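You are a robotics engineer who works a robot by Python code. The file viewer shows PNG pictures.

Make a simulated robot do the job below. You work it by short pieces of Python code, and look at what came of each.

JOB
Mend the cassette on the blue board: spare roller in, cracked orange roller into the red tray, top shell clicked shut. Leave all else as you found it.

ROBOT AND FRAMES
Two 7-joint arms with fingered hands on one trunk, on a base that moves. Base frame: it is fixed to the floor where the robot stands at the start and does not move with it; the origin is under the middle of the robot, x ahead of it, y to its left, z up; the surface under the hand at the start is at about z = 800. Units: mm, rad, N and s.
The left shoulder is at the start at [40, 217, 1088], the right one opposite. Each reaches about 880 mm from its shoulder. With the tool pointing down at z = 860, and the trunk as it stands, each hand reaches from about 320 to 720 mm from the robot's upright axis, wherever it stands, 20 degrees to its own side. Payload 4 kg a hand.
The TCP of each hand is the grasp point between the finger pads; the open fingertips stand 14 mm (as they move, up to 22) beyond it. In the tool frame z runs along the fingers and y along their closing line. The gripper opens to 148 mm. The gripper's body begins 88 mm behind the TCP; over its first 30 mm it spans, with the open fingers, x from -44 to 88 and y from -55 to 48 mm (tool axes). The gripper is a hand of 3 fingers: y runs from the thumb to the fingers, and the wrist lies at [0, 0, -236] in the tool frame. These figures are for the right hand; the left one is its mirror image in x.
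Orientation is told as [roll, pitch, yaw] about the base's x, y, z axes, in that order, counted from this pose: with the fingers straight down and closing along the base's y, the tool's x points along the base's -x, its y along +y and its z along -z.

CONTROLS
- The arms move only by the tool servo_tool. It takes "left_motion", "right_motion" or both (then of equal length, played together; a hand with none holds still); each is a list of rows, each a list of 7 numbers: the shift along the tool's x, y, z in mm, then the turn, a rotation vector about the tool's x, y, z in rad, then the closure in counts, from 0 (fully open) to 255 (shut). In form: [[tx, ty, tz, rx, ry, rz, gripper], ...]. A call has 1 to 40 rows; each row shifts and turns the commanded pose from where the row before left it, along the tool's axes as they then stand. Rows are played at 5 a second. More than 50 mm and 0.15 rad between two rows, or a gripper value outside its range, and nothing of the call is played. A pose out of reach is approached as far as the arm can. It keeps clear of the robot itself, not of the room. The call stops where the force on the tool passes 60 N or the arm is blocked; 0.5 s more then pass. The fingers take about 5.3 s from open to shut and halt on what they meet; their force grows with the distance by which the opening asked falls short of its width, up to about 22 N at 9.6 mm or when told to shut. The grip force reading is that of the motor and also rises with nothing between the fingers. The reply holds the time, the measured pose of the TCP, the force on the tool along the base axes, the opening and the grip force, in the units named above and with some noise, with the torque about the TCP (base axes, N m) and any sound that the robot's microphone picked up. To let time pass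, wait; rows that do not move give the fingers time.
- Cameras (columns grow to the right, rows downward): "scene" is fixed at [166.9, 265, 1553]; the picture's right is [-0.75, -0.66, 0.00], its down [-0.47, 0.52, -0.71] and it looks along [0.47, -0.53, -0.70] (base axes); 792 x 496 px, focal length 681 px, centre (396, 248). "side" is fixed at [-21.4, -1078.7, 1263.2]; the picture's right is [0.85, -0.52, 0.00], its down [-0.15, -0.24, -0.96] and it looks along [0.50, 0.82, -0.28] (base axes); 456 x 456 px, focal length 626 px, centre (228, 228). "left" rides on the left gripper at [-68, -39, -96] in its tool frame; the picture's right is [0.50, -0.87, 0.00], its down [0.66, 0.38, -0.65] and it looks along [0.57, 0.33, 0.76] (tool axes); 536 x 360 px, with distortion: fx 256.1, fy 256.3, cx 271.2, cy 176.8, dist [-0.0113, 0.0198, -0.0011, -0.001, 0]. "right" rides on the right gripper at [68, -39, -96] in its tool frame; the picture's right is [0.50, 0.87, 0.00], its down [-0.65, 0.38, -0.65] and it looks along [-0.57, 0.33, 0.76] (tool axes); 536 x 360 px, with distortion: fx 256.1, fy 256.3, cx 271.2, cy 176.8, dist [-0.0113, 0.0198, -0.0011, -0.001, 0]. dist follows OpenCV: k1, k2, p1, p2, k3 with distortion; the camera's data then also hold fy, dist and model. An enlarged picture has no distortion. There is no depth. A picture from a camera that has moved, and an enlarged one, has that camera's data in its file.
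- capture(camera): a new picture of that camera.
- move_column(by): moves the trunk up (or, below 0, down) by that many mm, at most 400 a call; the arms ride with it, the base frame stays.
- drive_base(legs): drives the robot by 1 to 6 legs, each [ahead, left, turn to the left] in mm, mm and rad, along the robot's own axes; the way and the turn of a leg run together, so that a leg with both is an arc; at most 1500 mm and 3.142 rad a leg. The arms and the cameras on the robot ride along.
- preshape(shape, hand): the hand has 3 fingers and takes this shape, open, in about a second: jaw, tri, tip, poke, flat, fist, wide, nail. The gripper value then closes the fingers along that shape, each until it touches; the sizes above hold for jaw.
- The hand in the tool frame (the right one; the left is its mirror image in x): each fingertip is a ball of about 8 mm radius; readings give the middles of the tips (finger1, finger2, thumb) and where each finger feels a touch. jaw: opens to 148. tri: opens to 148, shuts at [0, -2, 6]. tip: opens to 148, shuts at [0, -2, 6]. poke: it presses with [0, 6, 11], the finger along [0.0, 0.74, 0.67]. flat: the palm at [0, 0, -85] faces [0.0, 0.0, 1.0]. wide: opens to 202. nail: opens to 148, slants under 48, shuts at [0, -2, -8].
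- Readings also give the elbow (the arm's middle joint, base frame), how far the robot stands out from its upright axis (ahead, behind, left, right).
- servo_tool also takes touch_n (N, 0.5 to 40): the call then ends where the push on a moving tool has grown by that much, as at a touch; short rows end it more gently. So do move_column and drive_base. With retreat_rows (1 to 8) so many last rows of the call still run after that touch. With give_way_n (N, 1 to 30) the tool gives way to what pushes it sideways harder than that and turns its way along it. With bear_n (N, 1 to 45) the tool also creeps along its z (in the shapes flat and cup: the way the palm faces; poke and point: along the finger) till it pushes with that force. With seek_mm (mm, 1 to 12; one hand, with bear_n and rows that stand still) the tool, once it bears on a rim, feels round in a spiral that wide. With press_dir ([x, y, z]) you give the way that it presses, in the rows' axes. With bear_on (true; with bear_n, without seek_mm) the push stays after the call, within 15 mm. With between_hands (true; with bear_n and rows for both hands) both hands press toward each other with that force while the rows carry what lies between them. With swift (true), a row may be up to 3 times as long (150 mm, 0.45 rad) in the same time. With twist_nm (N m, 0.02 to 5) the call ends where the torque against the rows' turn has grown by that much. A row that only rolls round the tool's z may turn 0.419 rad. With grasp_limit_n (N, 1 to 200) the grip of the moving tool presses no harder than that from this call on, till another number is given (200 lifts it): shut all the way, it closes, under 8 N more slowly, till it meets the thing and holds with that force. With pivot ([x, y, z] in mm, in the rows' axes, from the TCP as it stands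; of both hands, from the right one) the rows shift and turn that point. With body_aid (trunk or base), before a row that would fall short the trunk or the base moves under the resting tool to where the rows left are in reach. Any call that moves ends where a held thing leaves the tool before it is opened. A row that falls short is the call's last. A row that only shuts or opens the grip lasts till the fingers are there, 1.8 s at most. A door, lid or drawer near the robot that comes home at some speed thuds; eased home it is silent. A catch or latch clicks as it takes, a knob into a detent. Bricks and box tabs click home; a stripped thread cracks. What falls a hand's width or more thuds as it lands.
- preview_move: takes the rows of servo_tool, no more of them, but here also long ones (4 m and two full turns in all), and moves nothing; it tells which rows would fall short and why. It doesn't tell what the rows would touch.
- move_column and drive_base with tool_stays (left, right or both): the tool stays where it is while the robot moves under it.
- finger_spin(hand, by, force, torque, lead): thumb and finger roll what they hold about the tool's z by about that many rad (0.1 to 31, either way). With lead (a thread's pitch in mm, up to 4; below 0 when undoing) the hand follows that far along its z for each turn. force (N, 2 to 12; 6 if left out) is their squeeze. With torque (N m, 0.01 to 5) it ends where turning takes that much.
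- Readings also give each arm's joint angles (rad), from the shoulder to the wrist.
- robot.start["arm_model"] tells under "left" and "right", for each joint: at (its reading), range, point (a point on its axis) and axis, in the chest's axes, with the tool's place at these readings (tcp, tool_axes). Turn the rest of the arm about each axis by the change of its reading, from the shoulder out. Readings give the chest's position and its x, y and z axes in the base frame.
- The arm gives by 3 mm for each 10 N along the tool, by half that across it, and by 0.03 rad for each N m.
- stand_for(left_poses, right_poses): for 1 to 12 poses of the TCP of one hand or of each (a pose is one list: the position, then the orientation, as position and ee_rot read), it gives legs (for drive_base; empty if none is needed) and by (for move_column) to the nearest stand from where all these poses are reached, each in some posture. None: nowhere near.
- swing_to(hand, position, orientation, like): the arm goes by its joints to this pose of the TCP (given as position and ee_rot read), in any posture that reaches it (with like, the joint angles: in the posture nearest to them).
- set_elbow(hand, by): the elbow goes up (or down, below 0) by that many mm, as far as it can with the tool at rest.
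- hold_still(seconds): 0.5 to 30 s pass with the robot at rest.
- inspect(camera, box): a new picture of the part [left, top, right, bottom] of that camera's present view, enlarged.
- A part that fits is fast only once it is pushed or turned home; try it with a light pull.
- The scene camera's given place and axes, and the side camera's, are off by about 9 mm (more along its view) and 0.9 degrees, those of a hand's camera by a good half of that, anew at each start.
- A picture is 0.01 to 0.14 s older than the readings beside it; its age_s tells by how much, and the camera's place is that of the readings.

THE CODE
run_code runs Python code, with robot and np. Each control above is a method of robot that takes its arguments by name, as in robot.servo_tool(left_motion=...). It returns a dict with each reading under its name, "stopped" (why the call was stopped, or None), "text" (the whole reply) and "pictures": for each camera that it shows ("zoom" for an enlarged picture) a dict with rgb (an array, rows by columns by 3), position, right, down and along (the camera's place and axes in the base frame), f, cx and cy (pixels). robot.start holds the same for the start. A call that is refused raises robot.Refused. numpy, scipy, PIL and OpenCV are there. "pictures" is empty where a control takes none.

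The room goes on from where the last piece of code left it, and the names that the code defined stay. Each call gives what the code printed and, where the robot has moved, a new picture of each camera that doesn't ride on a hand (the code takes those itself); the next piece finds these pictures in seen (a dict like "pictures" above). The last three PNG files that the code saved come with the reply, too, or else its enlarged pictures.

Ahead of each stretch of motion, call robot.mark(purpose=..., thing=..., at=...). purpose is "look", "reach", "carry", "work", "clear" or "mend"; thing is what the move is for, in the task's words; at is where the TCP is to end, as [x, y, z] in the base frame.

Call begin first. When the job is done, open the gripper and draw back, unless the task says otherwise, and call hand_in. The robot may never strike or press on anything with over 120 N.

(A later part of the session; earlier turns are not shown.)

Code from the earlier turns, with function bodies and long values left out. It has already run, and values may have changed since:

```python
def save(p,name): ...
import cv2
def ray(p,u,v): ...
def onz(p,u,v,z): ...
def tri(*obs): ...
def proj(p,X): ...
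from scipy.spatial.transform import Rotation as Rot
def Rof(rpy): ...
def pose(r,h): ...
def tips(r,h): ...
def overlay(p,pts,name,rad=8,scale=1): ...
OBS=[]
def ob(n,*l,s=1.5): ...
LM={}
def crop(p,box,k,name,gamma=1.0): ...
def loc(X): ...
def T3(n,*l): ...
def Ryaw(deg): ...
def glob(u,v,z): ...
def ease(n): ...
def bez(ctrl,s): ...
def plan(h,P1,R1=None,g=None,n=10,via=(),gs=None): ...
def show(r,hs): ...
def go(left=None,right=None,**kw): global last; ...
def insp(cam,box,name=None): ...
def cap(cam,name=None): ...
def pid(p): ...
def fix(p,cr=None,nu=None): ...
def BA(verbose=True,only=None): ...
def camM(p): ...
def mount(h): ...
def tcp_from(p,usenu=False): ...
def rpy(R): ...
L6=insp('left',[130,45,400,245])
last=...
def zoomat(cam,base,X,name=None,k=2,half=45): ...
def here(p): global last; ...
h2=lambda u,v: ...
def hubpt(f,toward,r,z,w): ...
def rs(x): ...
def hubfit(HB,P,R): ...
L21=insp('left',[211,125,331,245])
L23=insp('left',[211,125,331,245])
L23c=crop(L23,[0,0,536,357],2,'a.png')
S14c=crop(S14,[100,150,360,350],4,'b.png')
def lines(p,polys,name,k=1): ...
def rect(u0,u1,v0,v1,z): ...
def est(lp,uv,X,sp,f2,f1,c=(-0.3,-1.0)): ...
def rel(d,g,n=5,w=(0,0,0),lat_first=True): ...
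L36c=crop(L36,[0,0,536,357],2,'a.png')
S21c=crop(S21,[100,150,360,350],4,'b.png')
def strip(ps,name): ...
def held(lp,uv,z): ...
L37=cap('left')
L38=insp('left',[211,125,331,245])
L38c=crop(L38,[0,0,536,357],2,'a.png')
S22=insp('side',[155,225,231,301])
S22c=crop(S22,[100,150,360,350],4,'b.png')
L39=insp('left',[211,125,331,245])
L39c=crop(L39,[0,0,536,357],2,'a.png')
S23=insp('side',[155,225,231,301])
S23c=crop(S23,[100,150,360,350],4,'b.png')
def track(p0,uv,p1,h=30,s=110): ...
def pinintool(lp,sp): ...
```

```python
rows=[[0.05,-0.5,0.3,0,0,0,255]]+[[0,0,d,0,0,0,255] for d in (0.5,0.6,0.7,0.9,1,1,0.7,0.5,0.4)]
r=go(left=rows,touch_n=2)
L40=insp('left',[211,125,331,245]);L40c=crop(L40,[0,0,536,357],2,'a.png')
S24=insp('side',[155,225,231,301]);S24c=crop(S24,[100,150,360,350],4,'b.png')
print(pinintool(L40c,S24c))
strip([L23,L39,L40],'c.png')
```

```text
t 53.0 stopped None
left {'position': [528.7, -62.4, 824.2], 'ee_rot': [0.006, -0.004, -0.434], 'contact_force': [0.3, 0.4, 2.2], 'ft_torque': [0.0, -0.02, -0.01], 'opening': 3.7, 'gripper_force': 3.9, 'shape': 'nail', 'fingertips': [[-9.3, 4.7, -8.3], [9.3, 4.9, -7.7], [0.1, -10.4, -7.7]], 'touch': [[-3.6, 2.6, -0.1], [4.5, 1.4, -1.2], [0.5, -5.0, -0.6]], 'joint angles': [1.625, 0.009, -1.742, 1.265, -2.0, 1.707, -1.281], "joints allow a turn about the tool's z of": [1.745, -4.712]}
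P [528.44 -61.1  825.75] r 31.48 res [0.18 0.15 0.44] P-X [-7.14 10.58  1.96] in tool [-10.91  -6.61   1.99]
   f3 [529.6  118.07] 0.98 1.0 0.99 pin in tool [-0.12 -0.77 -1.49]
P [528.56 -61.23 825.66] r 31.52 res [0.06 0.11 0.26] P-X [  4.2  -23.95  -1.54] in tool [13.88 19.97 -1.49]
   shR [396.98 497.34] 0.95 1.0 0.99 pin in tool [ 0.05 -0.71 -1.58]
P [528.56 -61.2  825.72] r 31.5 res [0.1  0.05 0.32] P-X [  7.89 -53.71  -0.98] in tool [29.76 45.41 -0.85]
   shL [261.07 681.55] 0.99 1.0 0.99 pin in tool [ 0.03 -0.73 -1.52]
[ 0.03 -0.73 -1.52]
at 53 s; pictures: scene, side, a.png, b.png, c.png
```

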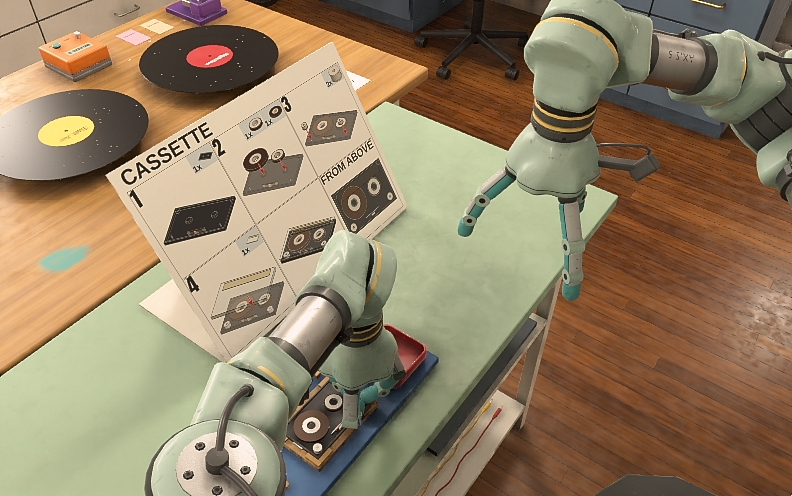

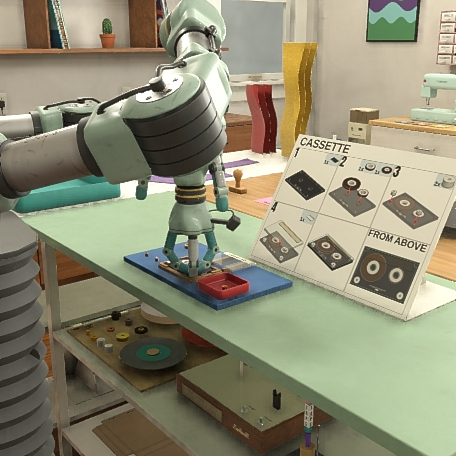

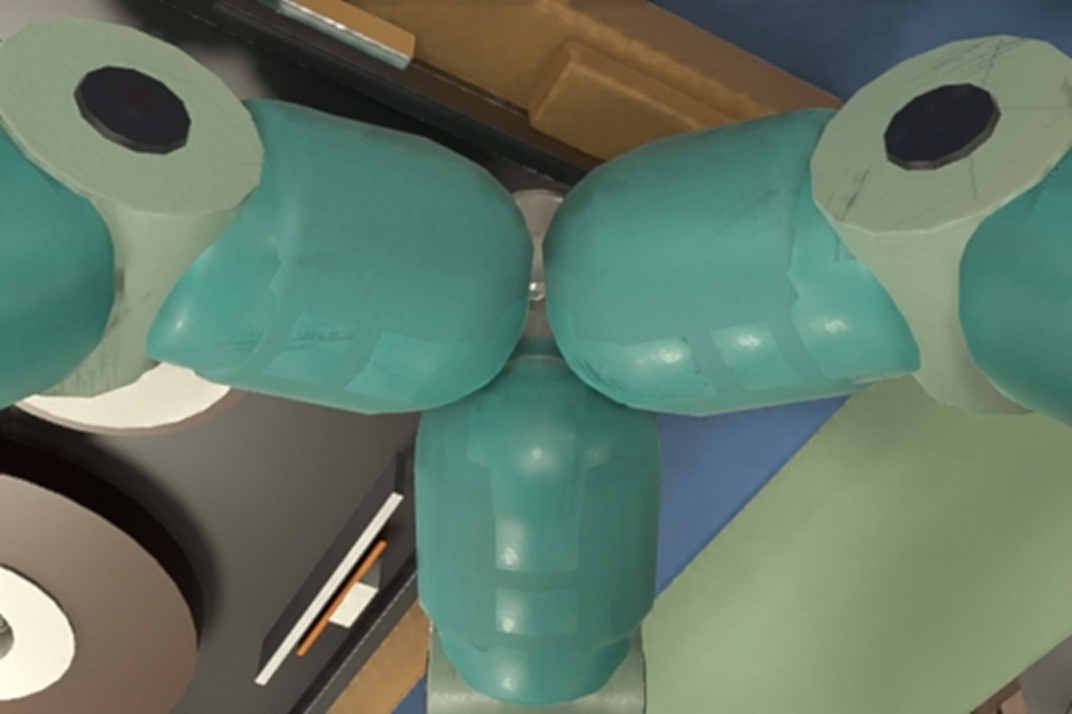

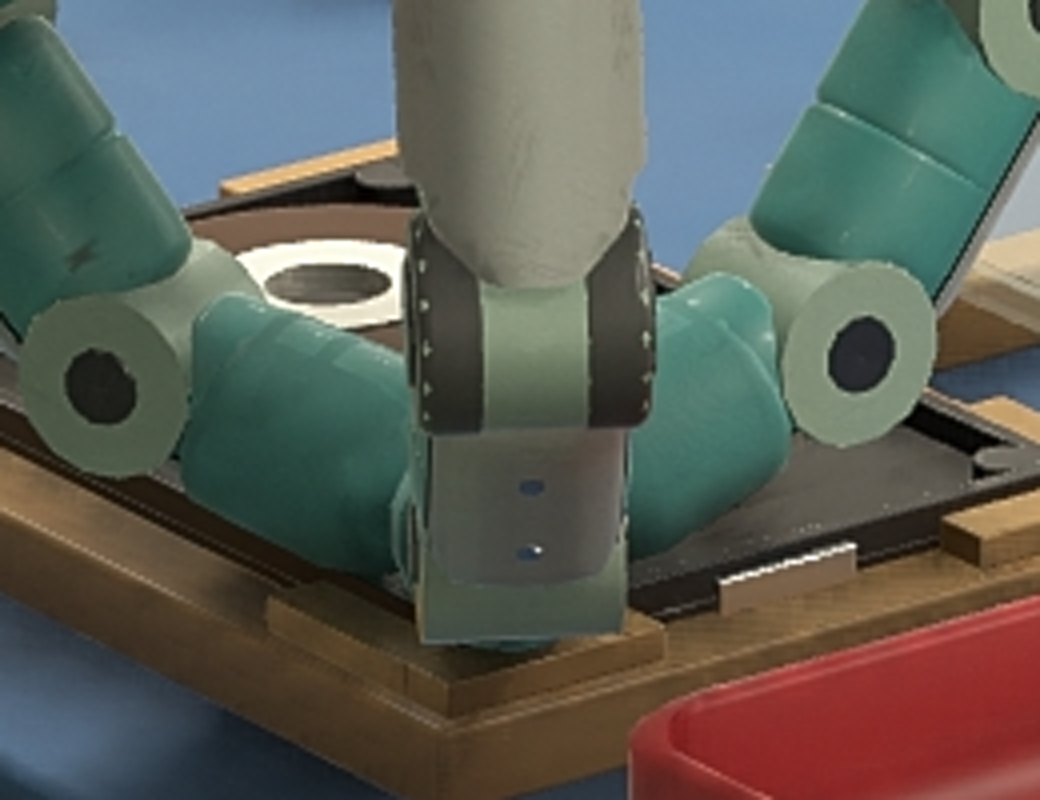

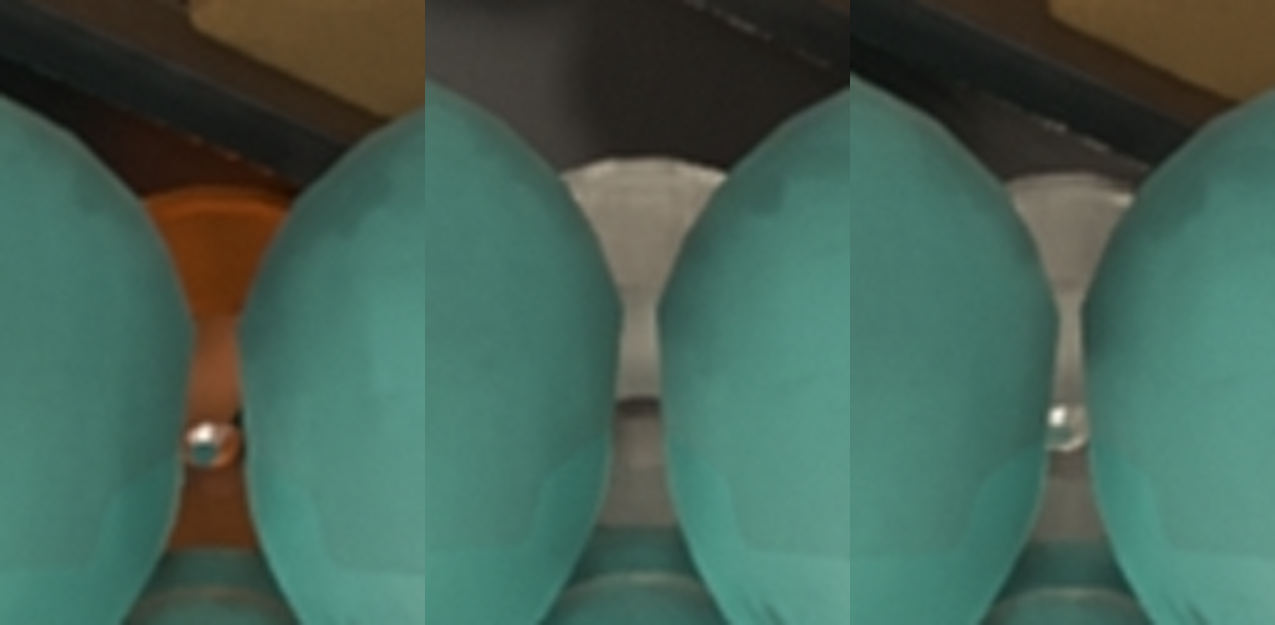

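```python
robot.mark(purpose='clear',thing='spare roller',at=[528.5,-61,825.5])
r=go(left=[[0,0,0,0,0,0,224]])
L41=insp('left',[211,125,331,245]);L41c=crop(L41,[0,0,536,357],2,'a.png')
strip([L21,L41],'b.png')
R11=insp('right',[285,185,375,245]);R11c=crop(R11,[0,0,536,357],2,'c.png')
```

```text
t 54.1 stopped None
left {'position': [527.6, -63.0, 824.5], 'ee_rot': [0.007, -0.006, -0.437], 'contact_force': [-0.6, 0.0, 0.0], 'mean force': [0.1, 0.24, 0.39], 'ft_torque': [0.02, 0.03, -0.01], 'opening': 17.4, 'gripper_force': 0.1, 'shape': 'nail', 'fingertips': [[-14.4, 7.5, -7.6], [15.6, 8.7, -7.4], [0.0, -16.3, -7.7]], 'joint angles': [1.623, 0.009, -1.742, 1.265, -2.0, 1.707, -1.281], "joints allow a turn about the tool's z of": [1.745, -4.712]}
at 54 s; pictures: scene, side, a.png, b.png, c.png
```

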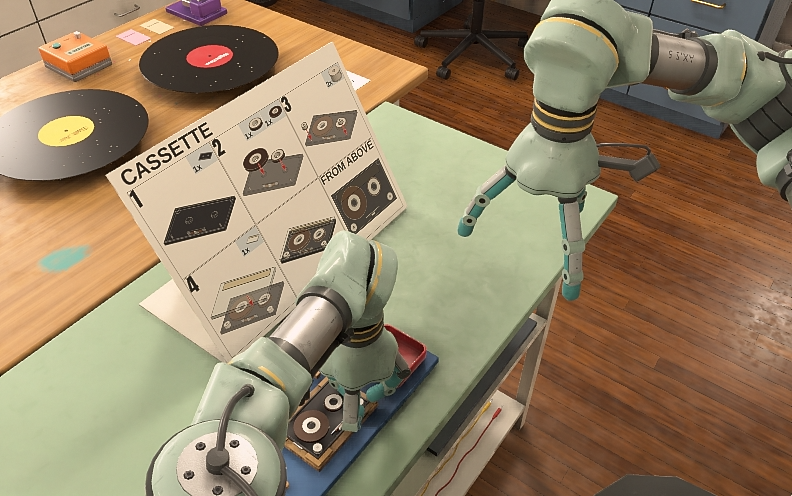

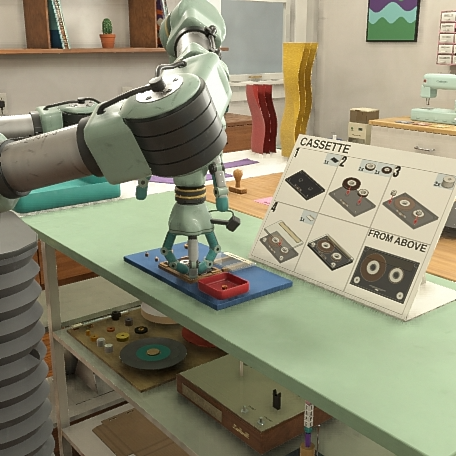

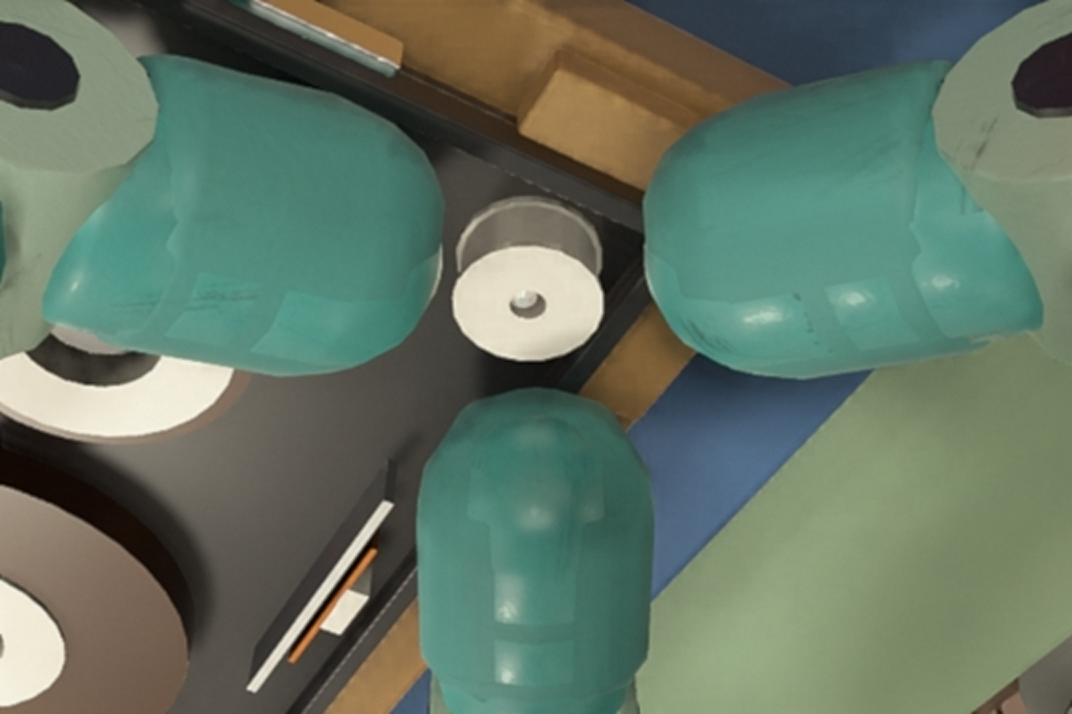

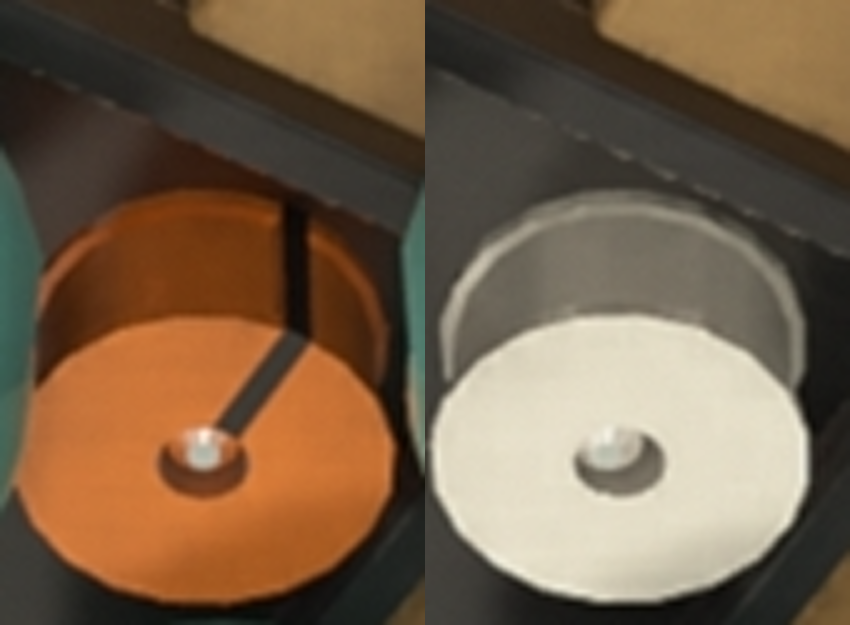

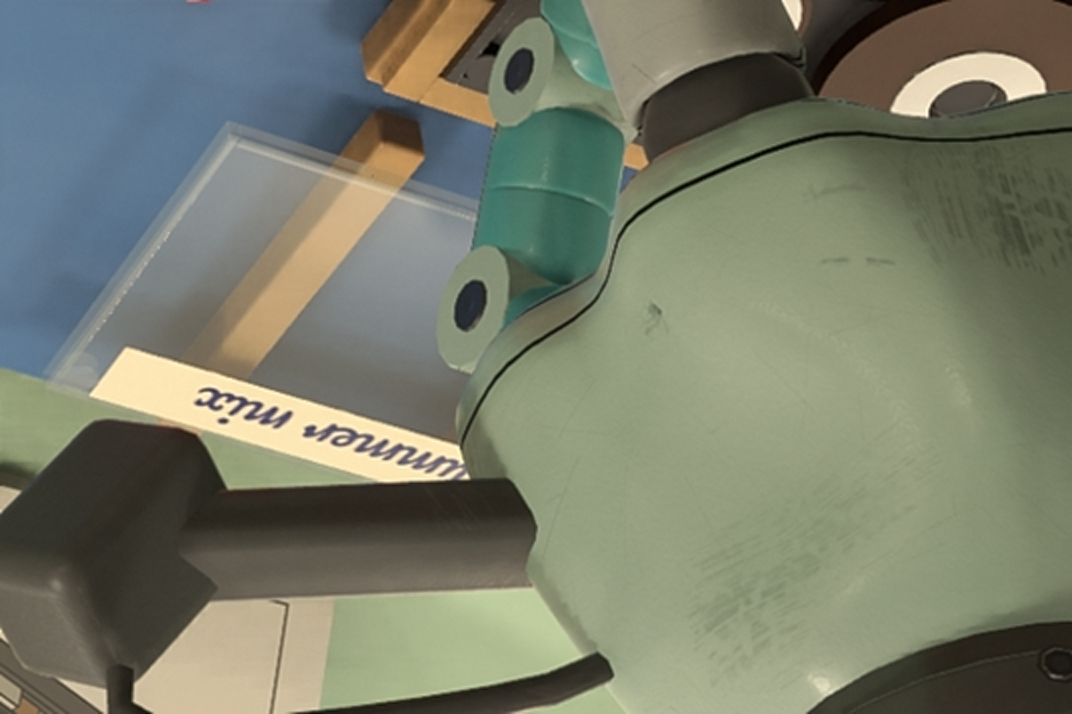

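```python
for n,uv in(('labNR',(126,347)),('labFR',(90,395))): X=onz(fix(R11c),*uv,824.6);print(n,loc(X),loc(X)-loc(LM[n]))
last['left_position']=np.array([528.3,-61.8,825.2]);last['left_ee_rot']=np.array([0.005,-0.005,-0.436])
P=np.array(last['left_position'])
tgt=np.array([635.3,-42.5,856.])
gs=[224,224,224]+list(np.linspace(224,100,14)[1:])
rows=plan('left',tgt,Ryaw(6.6),100,n=16,via=[P+[0,0,45],P+[0,0,55],tgt+[0,0,25]],gs=gs)
print(robot.preview_move(left_motion=rows+[[0,0,25,0,0,0,100]])['text'])
robot.mark(purpose='reach',thing='top shell',at=[636,-43,832])
r=go(left=rows)
L42=cap('left');here(L42)
L43=insp('left',[130,35,400,235]); L43c=crop(L43,[0,0,536,357],2,'a.png')
S25=insp('side',[190,225,266,301]);S25c=crop(S25,[0,30,456,330],2,'b.png')
R12=insp('right',[285,185,375,245]);R12c=crop(R12,[0,0,536,357],2,'c.png')
```

```text
labNR [124.92 -65.38 824.6 ] [ 86.96 -22.29  -5.32]
labFR [137.68 -65.34 824.6 ] [ 86.66 -22.39  -5.07]
every row is in reach
left fingertips at the last pose, as now bent (base frame): [[648.0, -33.0, 838.0], [620.0, -37.0, 838.0], [637.0, -60.0, 838.0]]
t 58.2 stopped None
left {'position': [636.8, -42.8, 856.4], 'ee_rot': [0.0, 0.002, 0.109], 'contact_force': [0.6, 0.4, 0.6], 'ft_torque': [-0.01, 0.0, 0.01], 'opening': 89.8, 'gripper_force': 0.1, 'shape': 'nail', 'fingertips': [[-45.7, 26.0, 6.6], [45.7, 25.7, 6.4], [0.2, -53.1, 6.0]], 'joint angles': [1.607, -0.323, -1.813, 0.206, -1.915, 1.883, -1.541], "joints allow a turn about the tool's z of": [1.571, -4.538]}
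here [636.65 -42.3  855.5 ] [ -0.11   3.05 109.02]
at 58 s; pictures: scene, side, a.png, b.png, c.png
```

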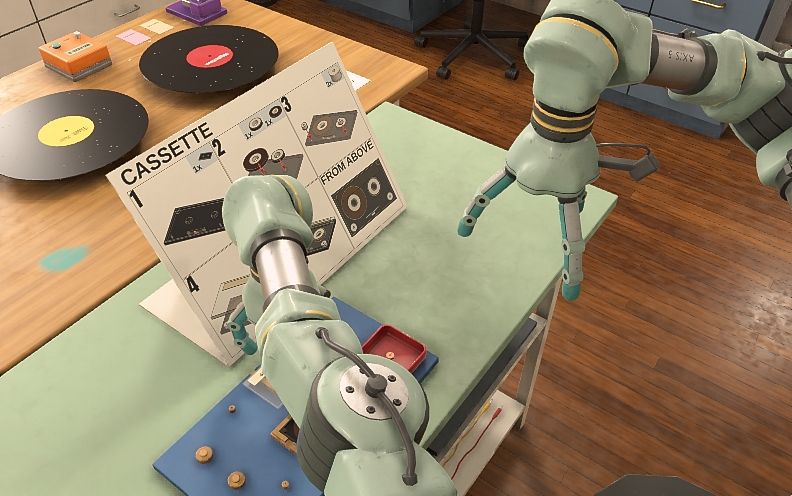

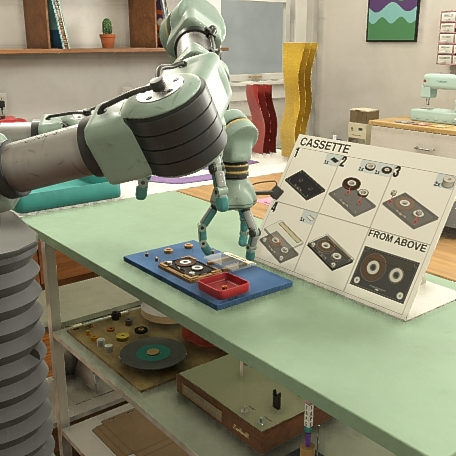

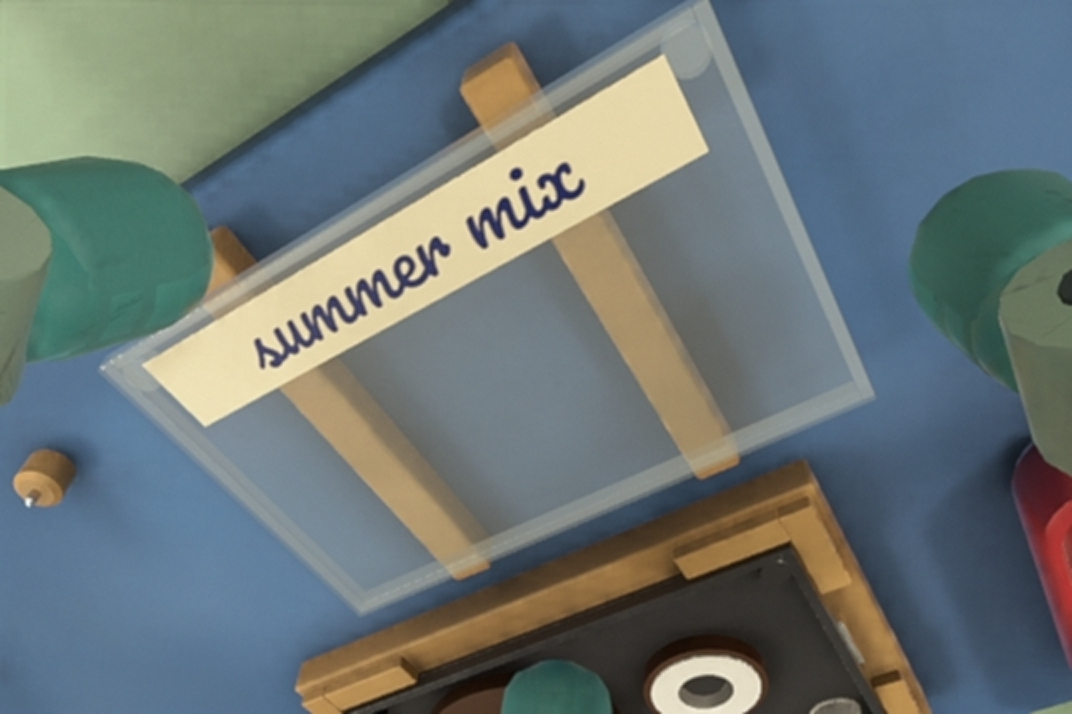

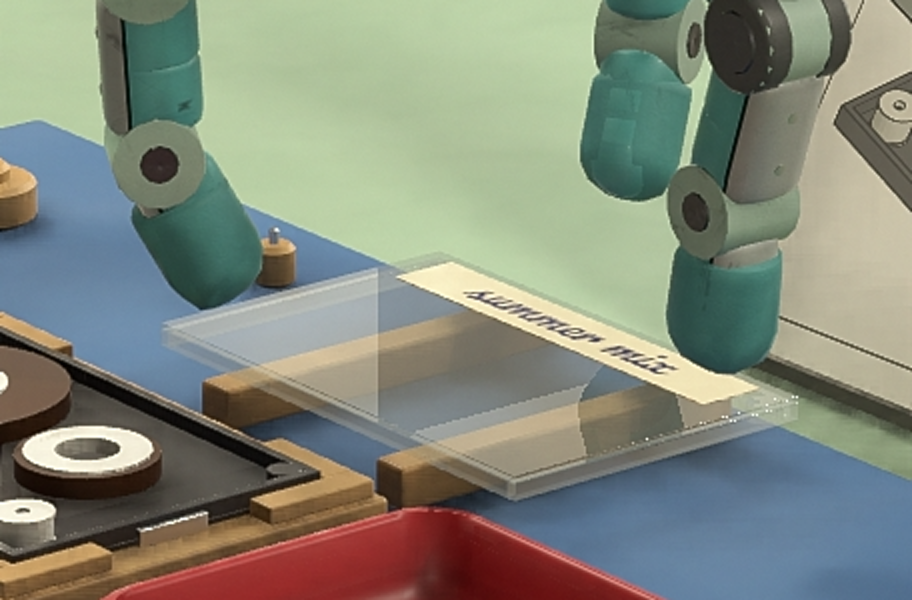

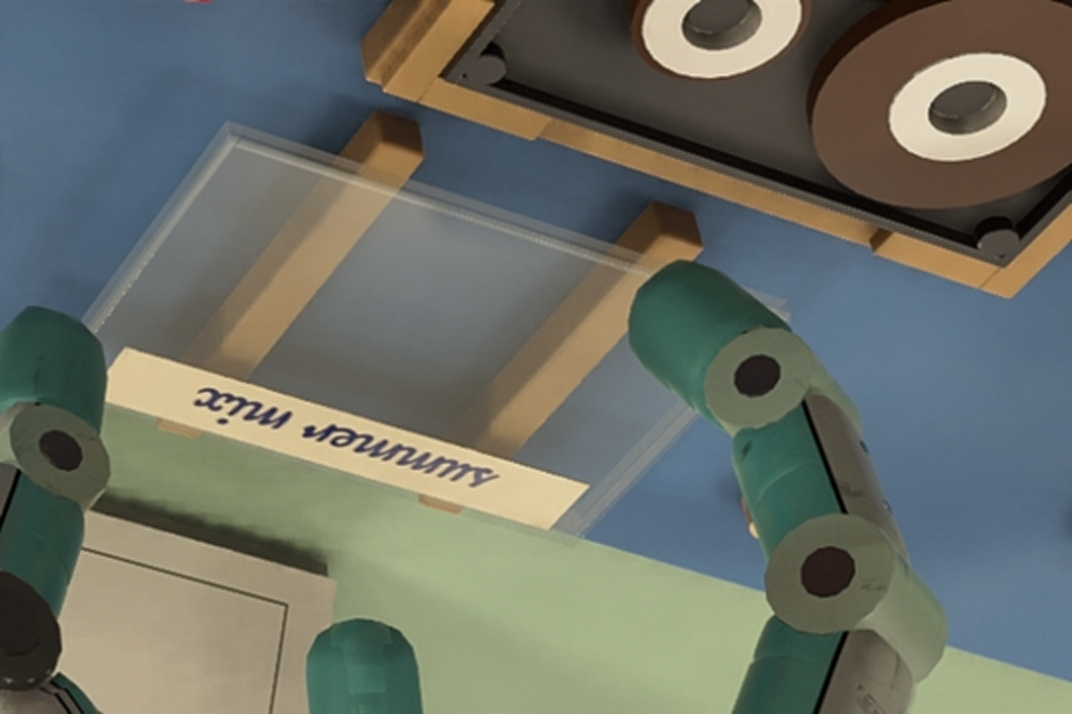

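```python
ob('r_labFL',(L43c,143,366),(S25c,450,262),(R12c,548,529),s=2.5)
ob('r_labNL',(L43c,205,427),(S25c,396,277),(R12c,589,486),s=2.5)
ob('r_labNR',(L43c,709,150),(S25c,706,403),(R12c,126,348),s=2.5)
ob('r_labFR',(L43c,665,54),(S25c,758,386),(R11c,90,395),s=2.5)
ob('r_NL',(L43c,361,614),(S25c,162,326),s=2.5)
ob('r_NR',(L43c,875,398),(S25c,513,481),(R12c,231,138),s=2.5)
ob('r_FL',(L43c,100,371),(S25c,442,252),(R12c,575,546),s=2.5)
ob('pinB',(L43c,29,502),(S25c,275,231),s=2)
ob('hubR',(L43c,706,692),s=2.5)
ob('holeFR',(L43c,781,562),(R12c,465,76),s=2)
ob('f4',(L43c,686,580),(R12c,536,138),s=300)
OBS[:]=[o for o in OBS if o[0]!='f4']
BA(verbose=False)
O=(LM['white']+LM['pin'])/2;O[2]=0
for n in LM: print(n,loc(LM[n]))
P,R=here(L42);print(loc(P))
labs=['labFL','labNL','labNR','labFR']
print('shift',np.mean([loc(LM['r_'+n])-loc(LM[n]) for n in labs],0))
def yawof(a,b): d=a-b;return np.degrees(np.arctan2(-d[0],d[1]))
print(yawof(LM['labFL'],LM['labFR']),yawof(LM['labNL'],LM['labNR']),yawof(LM['r_labFL'],LM['r_labFR']),yawof(LM['r_labNL'],LM['r_labNR']))
```

```text
rms 0.4015494401790218 worst [('f2', 'left', array([-1.93,  0.66])), ('labFL', 'right', array([-1.37,  0.33])), ('hubL', 'side', array([1.13, 0.61])), ('f1', 'left', array([ 0.38, -1.07]))]
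bFL [150.89 169.2  811.62]
bFR [ 151.69 -168.19  811.18]
bigA [ 52.08 124.37 823.41]
bigB [106.44 123.56 823.85]
hubL [ 26.47  21.35 826.71]
hubR [ 26.61 -21.21 826.77]
orange [  0.16 -39.95 827.63]
pinA [  2.23  94.67 823.31]
pinB [127.48  60.07 822.75]
spare [  1.89 134.7  826.46]
white [ -0.15  39.89 827.73]
labFL [ 51.28  43.1  829.64]
labFR [ 51.51 -42.72 829.25]
labNL [ 38.32  43.02 829.66]
labNR [ 38.44 -42.87 829.53]
f1 [-15.46 -50.53 823.52]
f2 [-15.66 -30.48 823.37]
f3 [  6.41 -50.53 823.51]
shL [ -1.18  14.93 826.6 ]
shR [ -0.87 -15.06 827.02]
pin [  0.15 -39.89 826.92]
holeFR [ 52.46 -47.08 824.6 ]
r_FL [140.65  27.4  824.57]
r_NL [ 77.7   27.37 824.  ]
r_NR [ 78.07 -71.88 823.79]
r_labFL [138.1   20.91 824.83]
r_labFR [138.71 -64.79 824.75]
r_labNL [125.36  20.76 824.92]
r_labNR [125.97 -64.95 824.67]
here [636.51 -42.42 855.74] [  0.2    3.07 109.53]
[109.99 -33.05 855.74]
shift [ 87.14 -22.15  -4.73]
6.651060919669472 6.577948045730594 6.908221079909503 6.911745968974568
at 58 s; pictures: none, as the robot has not moved
```

```python
tgt=glob(109.1,-33.6,832.2)
d=R.T@(tgt-P);w=Rot.from_matrix(R.T@Ryaw(6.85)).as_rotvec();print(d,w)
r=go(left=rel(d,106,8,w),touch_n=4)
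L44=cap('left');here(L44)
L45=insp('left',[130,45,400,245]); L45c=crop(L45,[0,0,536,357],2,'a.png')
S26=insp('side',[190,225,266,301]);S26c=crop(S26,[0,30,456,330],2,'b.png')
R13=insp('right',[280,185,370,245]);R13c=crop(R13,[0,0,536,357],2,'c.png')
for n in labs: print(n,proj(fix(L45c),LM['r_'+n]))
```

```text
[ 0.82 -0.56 23.54] [ 0.   -0.   -0.01]
t 60.5 stopped stopped in row 8 (left hand): the force on the tool changed by as much as was asked; the commanded pose now lies on the row's line, as far along as the tool got
left {'position': [637.1, -43.4, 834.4], 'ee_rot': [0.002, 0.004, 0.126], 'contact_force': [0.3, -1.0, 0.0], 'ft_torque': [0.04, 0.04, 0.0], 'opening': 86.1, 'gripper_force': 0.1, 'shape': 'nail', 'fingertips': [[-44.1, 25.1, 6.1], [44.0, 25.2, 6.0], [0.1, -51.7, 5.2]], 'joint angles': [1.578, -0.307, -1.808, 0.248, -1.916, 1.838, -1.477], "joints allow a turn about the tool's z of": [1.571, -4.538]}
{'stopped in row 8 (left hand)': "the force on the tool changed by as much as was asked; the commanded pose now lies on the row's line, as far along as the tool got"}
here [636.71 -42.49 836.04] [  2.31   5.17 125.59]
labFL [ 90.1  407.08]
labNL [161.54 470.67]
labNR [735.58 184.48]
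labFR [688.    80.32]
at 61 s; pictures: scene, side, a.png, b.png, c.png
```

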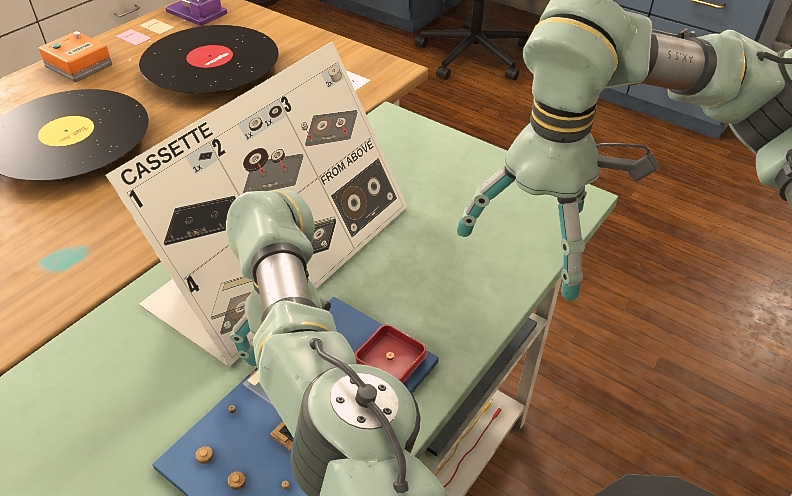

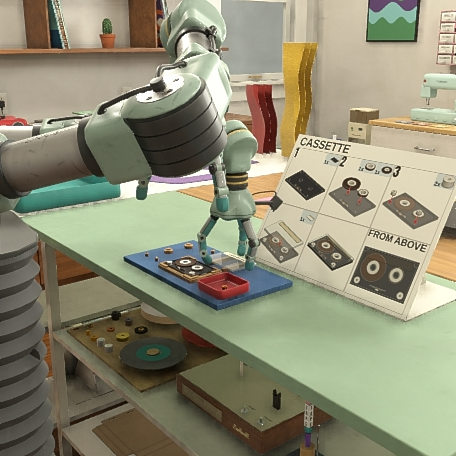

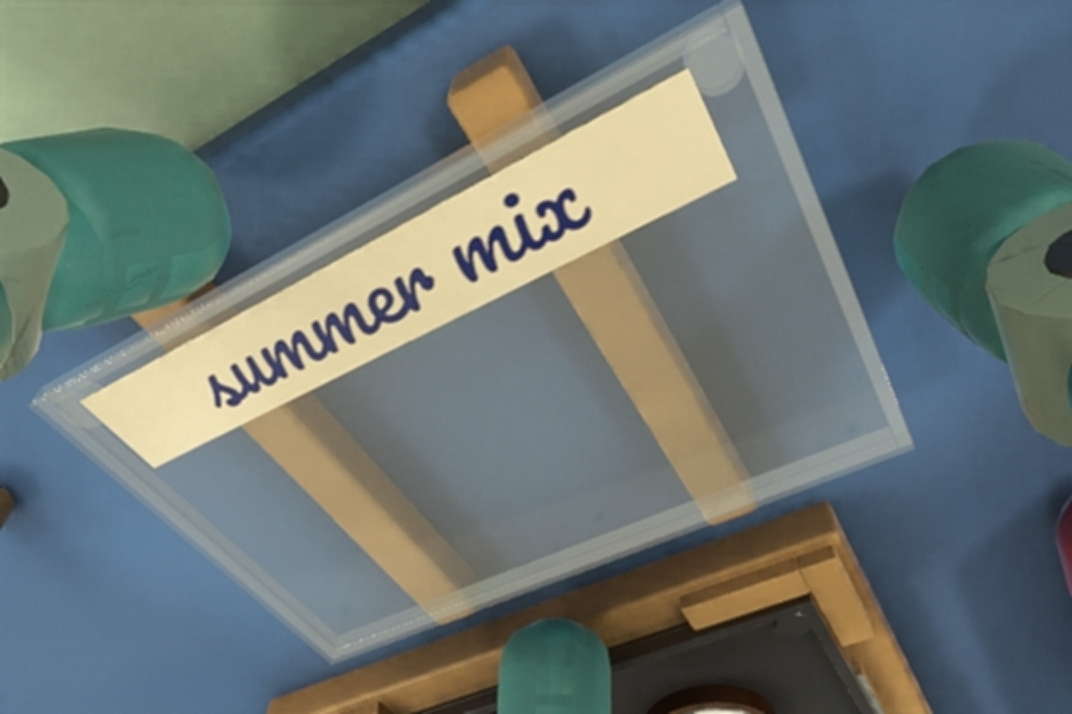

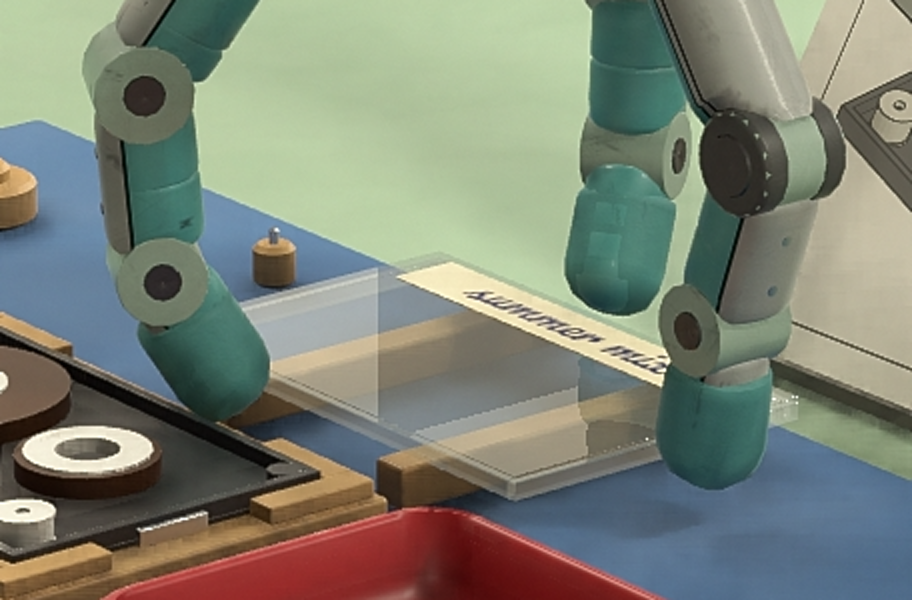

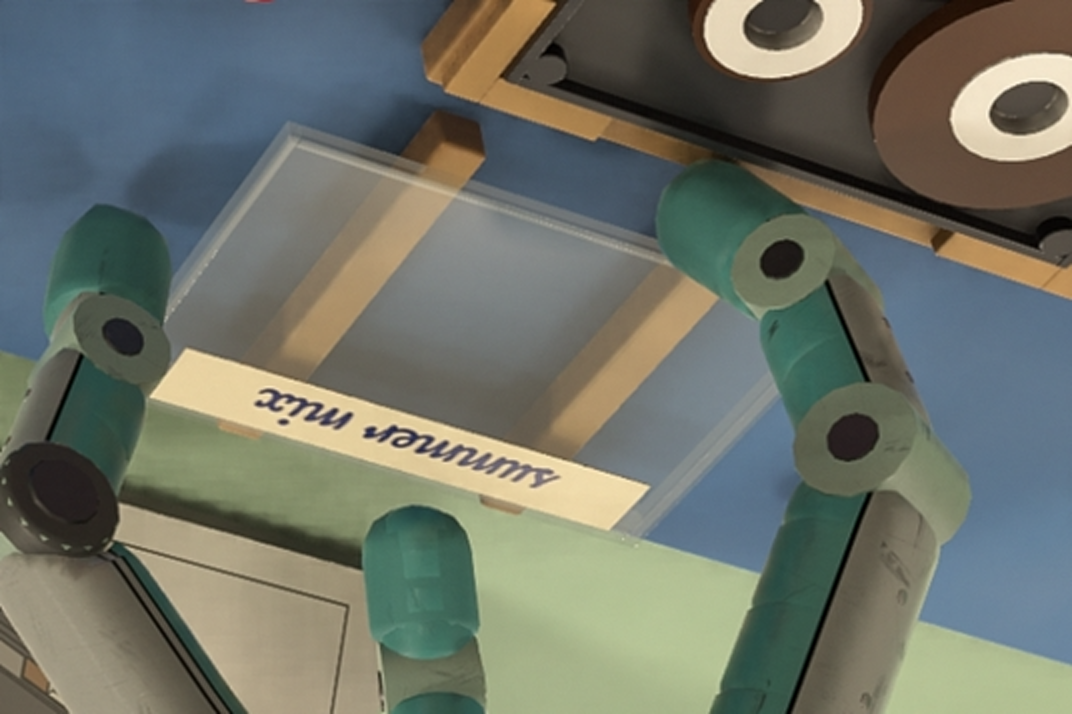

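```python
for n,uv in(('r_labFL',(80,402)),('r_labNL',(154,468)),('r_labNR',(738,178)),('r_labFR',(688,68)),('r_NL',(333,662)),('r_NR',(914,447)),('r_FL',(31,405)),('holeFR',(800,614))): ob(n,(L45c,*uv),s=2)
BA(verbose=False);O=(LM['white']+LM['pin'])/2;O[2]=0
P,R=here(L44);print(loc(P))
cen=(LM['r_FL']+LM['r_NR'])/2
print('centre in tool',R.T@(cen-P),'label',R.T@(np.mean([LM['r_'+n] for n in labs],0)-P))
P6,R6_=tcp_from(L6,True);print('first grasp label',R6_.T@(np.mean([LM[n] for n in labs],0)-P6))
for n,uv in(('nest back R',(832,505)),('nest back L',(272,703))): print(n,loc(onz(fix(L45c),*uv,812)))
T3('nestFR top',(L45c,836,530),(R13c,427,80),(S26c,387,497))
```

```text
rms 0.4116055551241759 worst [('f2', 'left', array([-1.93,  0.64])), ('labFL', 'right', array([-1.39,  0.26])), ('hubL', 'side', array([1.12, 0.64])), ('r_labFR', 'side', array([1.05, 0.63]))]
here [636.06 -42.35 835.64] [  2.11   5.08 125.97]
[109.4  -33.06 835.64]
centre in tool [-0.48 10.79 11.57] label [-23.22  10.76  10.83]
first grasp label [-22.32  10.34   7.5 ]
nest back R [ 60.53 -57.94 812.  ]
nest back L [ 61.02  59.07 812.  ]
nestFR top [592.49 -71.8  819.81] local [ 62.78 -57.38 819.81] [0.29, 0.19, 0.26]
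at 61 s; pictures: none, as the robot has not moved
```

```python
rows=[[-0.1,-0.4,0,0,0,0,114],[-0.1,-0.3,0.1,0,0,0,121],[0,0,0.4,0,0,0,121],[0,0,0.7,0,0,0,121],[0,0,0.6,0,0,0,121],[0,0,0.4,0,0,0,121]]
r=go(left=rows,touch_n=3)
L46=insp('left',[130,45,400,245]); L46c=crop(L46,[0,0,536,357],2,'a.png')
S27=insp('side',[190,225,266,301]);S27c=crop(S27,[0,30,456,330],2,'b.png')
print(tcp_from(L46)[0])
```

```text
t 63.0 stopped None
left {'position': [634.4, -44.3, 831.2], 'ee_rot': [0.002, 0.002, 0.126], 'contact_force': [0.7, -0.1, 1.3], 'ft_torque': [0.04, 0.02, -0.08], 'opening': 78.0, 'gripper_force': 0.0, 'shape': 'nail', 'fingertips': [[-40.2, 23.8, 6.2], [40.2, 24.0, 6.1], [-0.2, -47.2, 6.3]], 'touch': [None, [45.3, 21.1, 12.8], None], 'joint angles': [1.574, -0.302, -1.812, 0.264, -1.911, 1.827, -1.463], "joints allow a turn about the tool's z of": [1.571, -4.538]}
[634.92 -43.36 832.73]
at 63 s; pictures: scene, side, a.png, b.png
```

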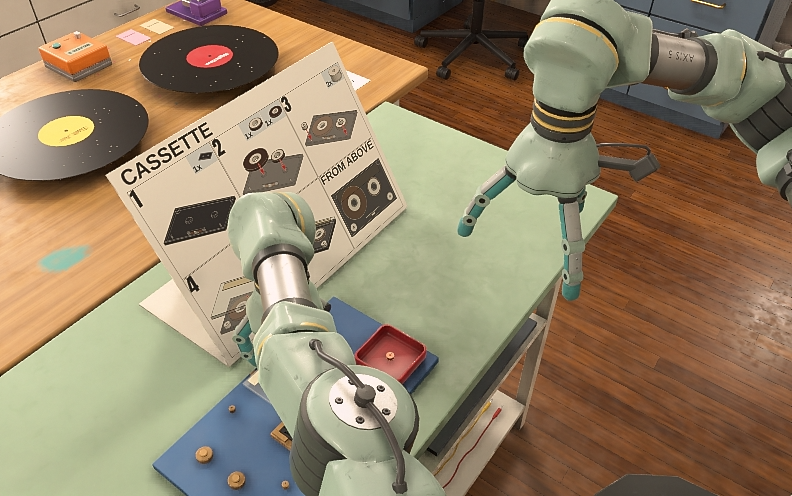

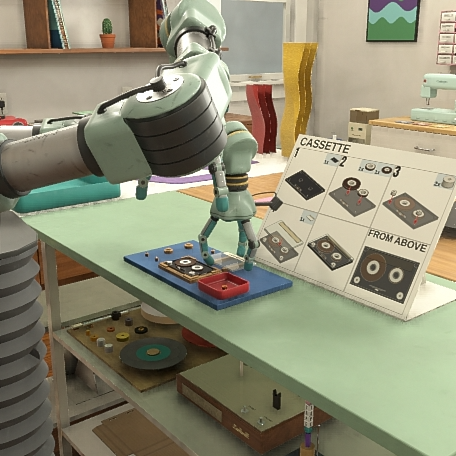

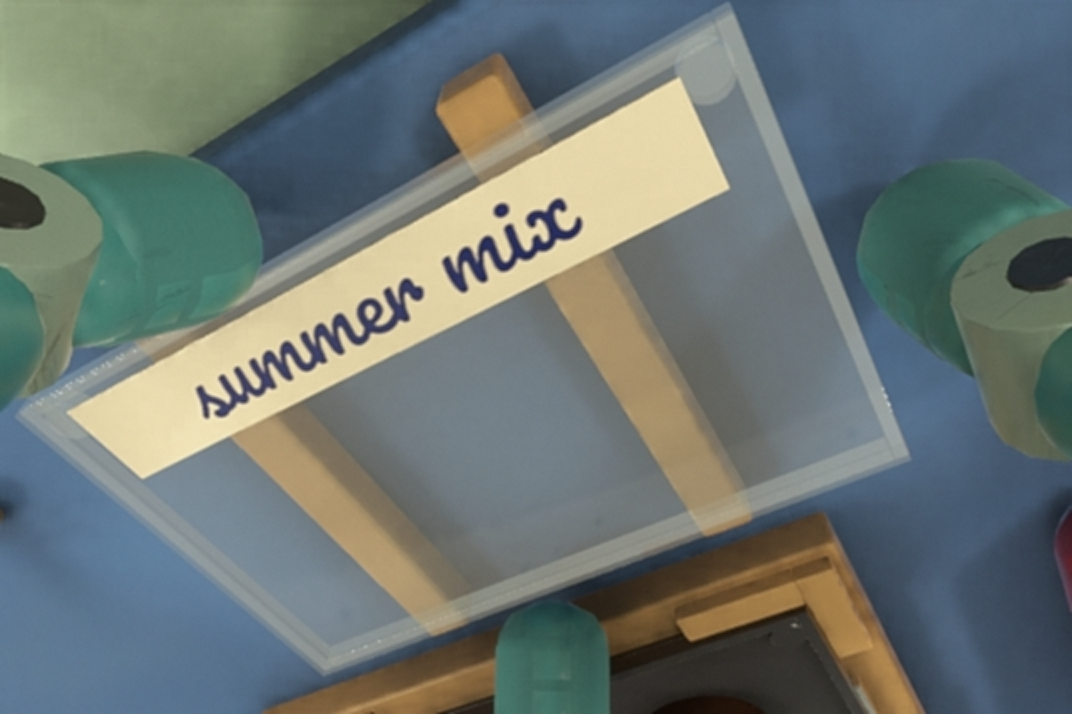

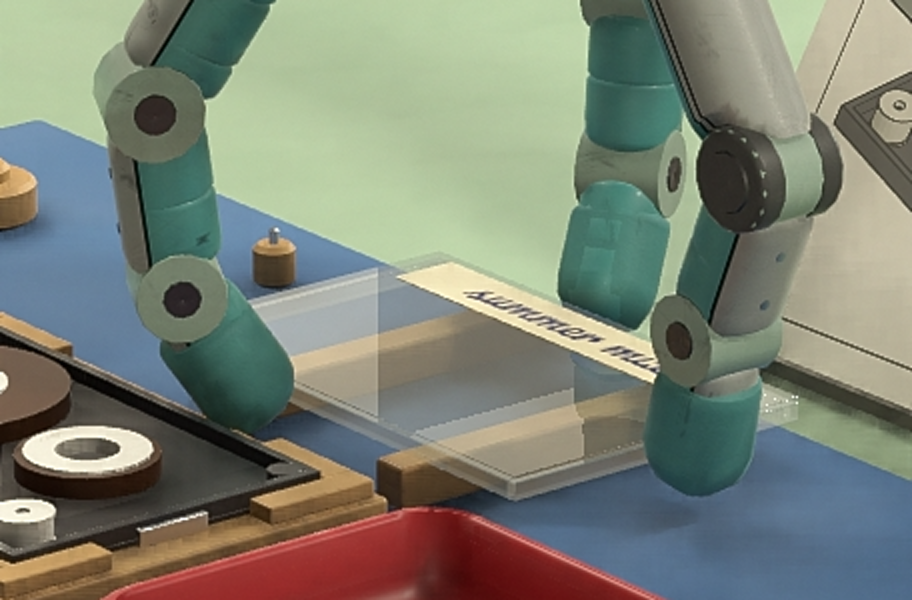

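```python
r=go(left=[[-0.6,0,0,0,0,0,121],[0,0,0,0,0,0,255],[0,0,0,0,0,0,255],[0,0,0,0,0,0,255]],grasp_limit_n=5)
L47=insp('left',[130,45,400,245]); L47c=crop(L47,[0,0,536,357],2,'a.png')
ok='left_touch' in r and all(t is not None for t in r['left_touch']) and r['left_opening']>63
if ok:
    robot.mark(purpose='carry',thing='top shell',at=[546.5,-31,837])
    r=go(left=[[0,0,-1,0,0,0,255],[0,0,-2.5,0,0,0,255],[0.5,0,-4,0,0,0,255],[1,0,-5,0,0,0,255],[1.5,0,-4.5,0,0,0,255],[2,0,-3,0,0,0,255]])
    L48=insp('left',[130,45,400,245]); L48c=crop(L48,[0,0,536,357],2,'b.png')
S28=insp('side',[190,225,266,301]);S28c=crop(S28,[0,30,456,330],2,'c.png')
```

```text
t 64.3 stopped None
left {'position': [635.6, -45.2, 834.0], 'ee_rot': [0.002, 0.002, 0.126], 'contact_force': [0.7, -1.0, 2.7], 'mean force': [0.77, -0.4, 2.76], 'ft_torque': [0.01, 0.01, -0.02], 'opening': 69.5, 'gripper_force': 5.3, 'shape': 'nail', 'fingertips': [[-35.9, 20.5, 4.6], [35.8, 20.1, 4.0], [-0.1, -41.2, 3.8]], 'touch': [[-32.1, 19.8, 9.2], [32.0, 20.3, 9.0], [0.3, -37.5, 8.4]], 'joint angles': [1.576, -0.302, -1.812, 0.265, -1.911, 1.827, -1.461], "joints allow a turn about the tool's z of": [1.571, -4.538]}
t 65.7 stopped stopped in row 5 (left hand): the held thing left the tool; the commanded pose is now the measured one
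left {'position': [633.9, -43.0, 845.6], 'ee_rot': [0.002, 0.002, 0.127], 'contact_force': [-0.1, 1.1, 0.7], 'ft_torque': [0.03, 0.0, 0.0], 'opening': 68.9, 'gripper_force': 5.1, 'shape': 'nail', 'fingertips': [[-34.5, 18.7, 4.0], [34.8, 18.1, 3.7], [-0.6, -36.6, 4.0]], 'touch': [[-32.3, 21.1, 13.1], [32.2, 21.2, 12.3], None], 'joint angles': [1.613, -0.253, -1.806, 0.384, -1.906, 1.834, -1.396], "joints allow a turn about the tool's z of": [1.571, -4.363]}
{'stopped in row 5 (left hand)': 'the held thing left the tool; the commanded pose is now the measured one'}
at 67 s; pictures: scene, side, a.png, b.png, c.png
```

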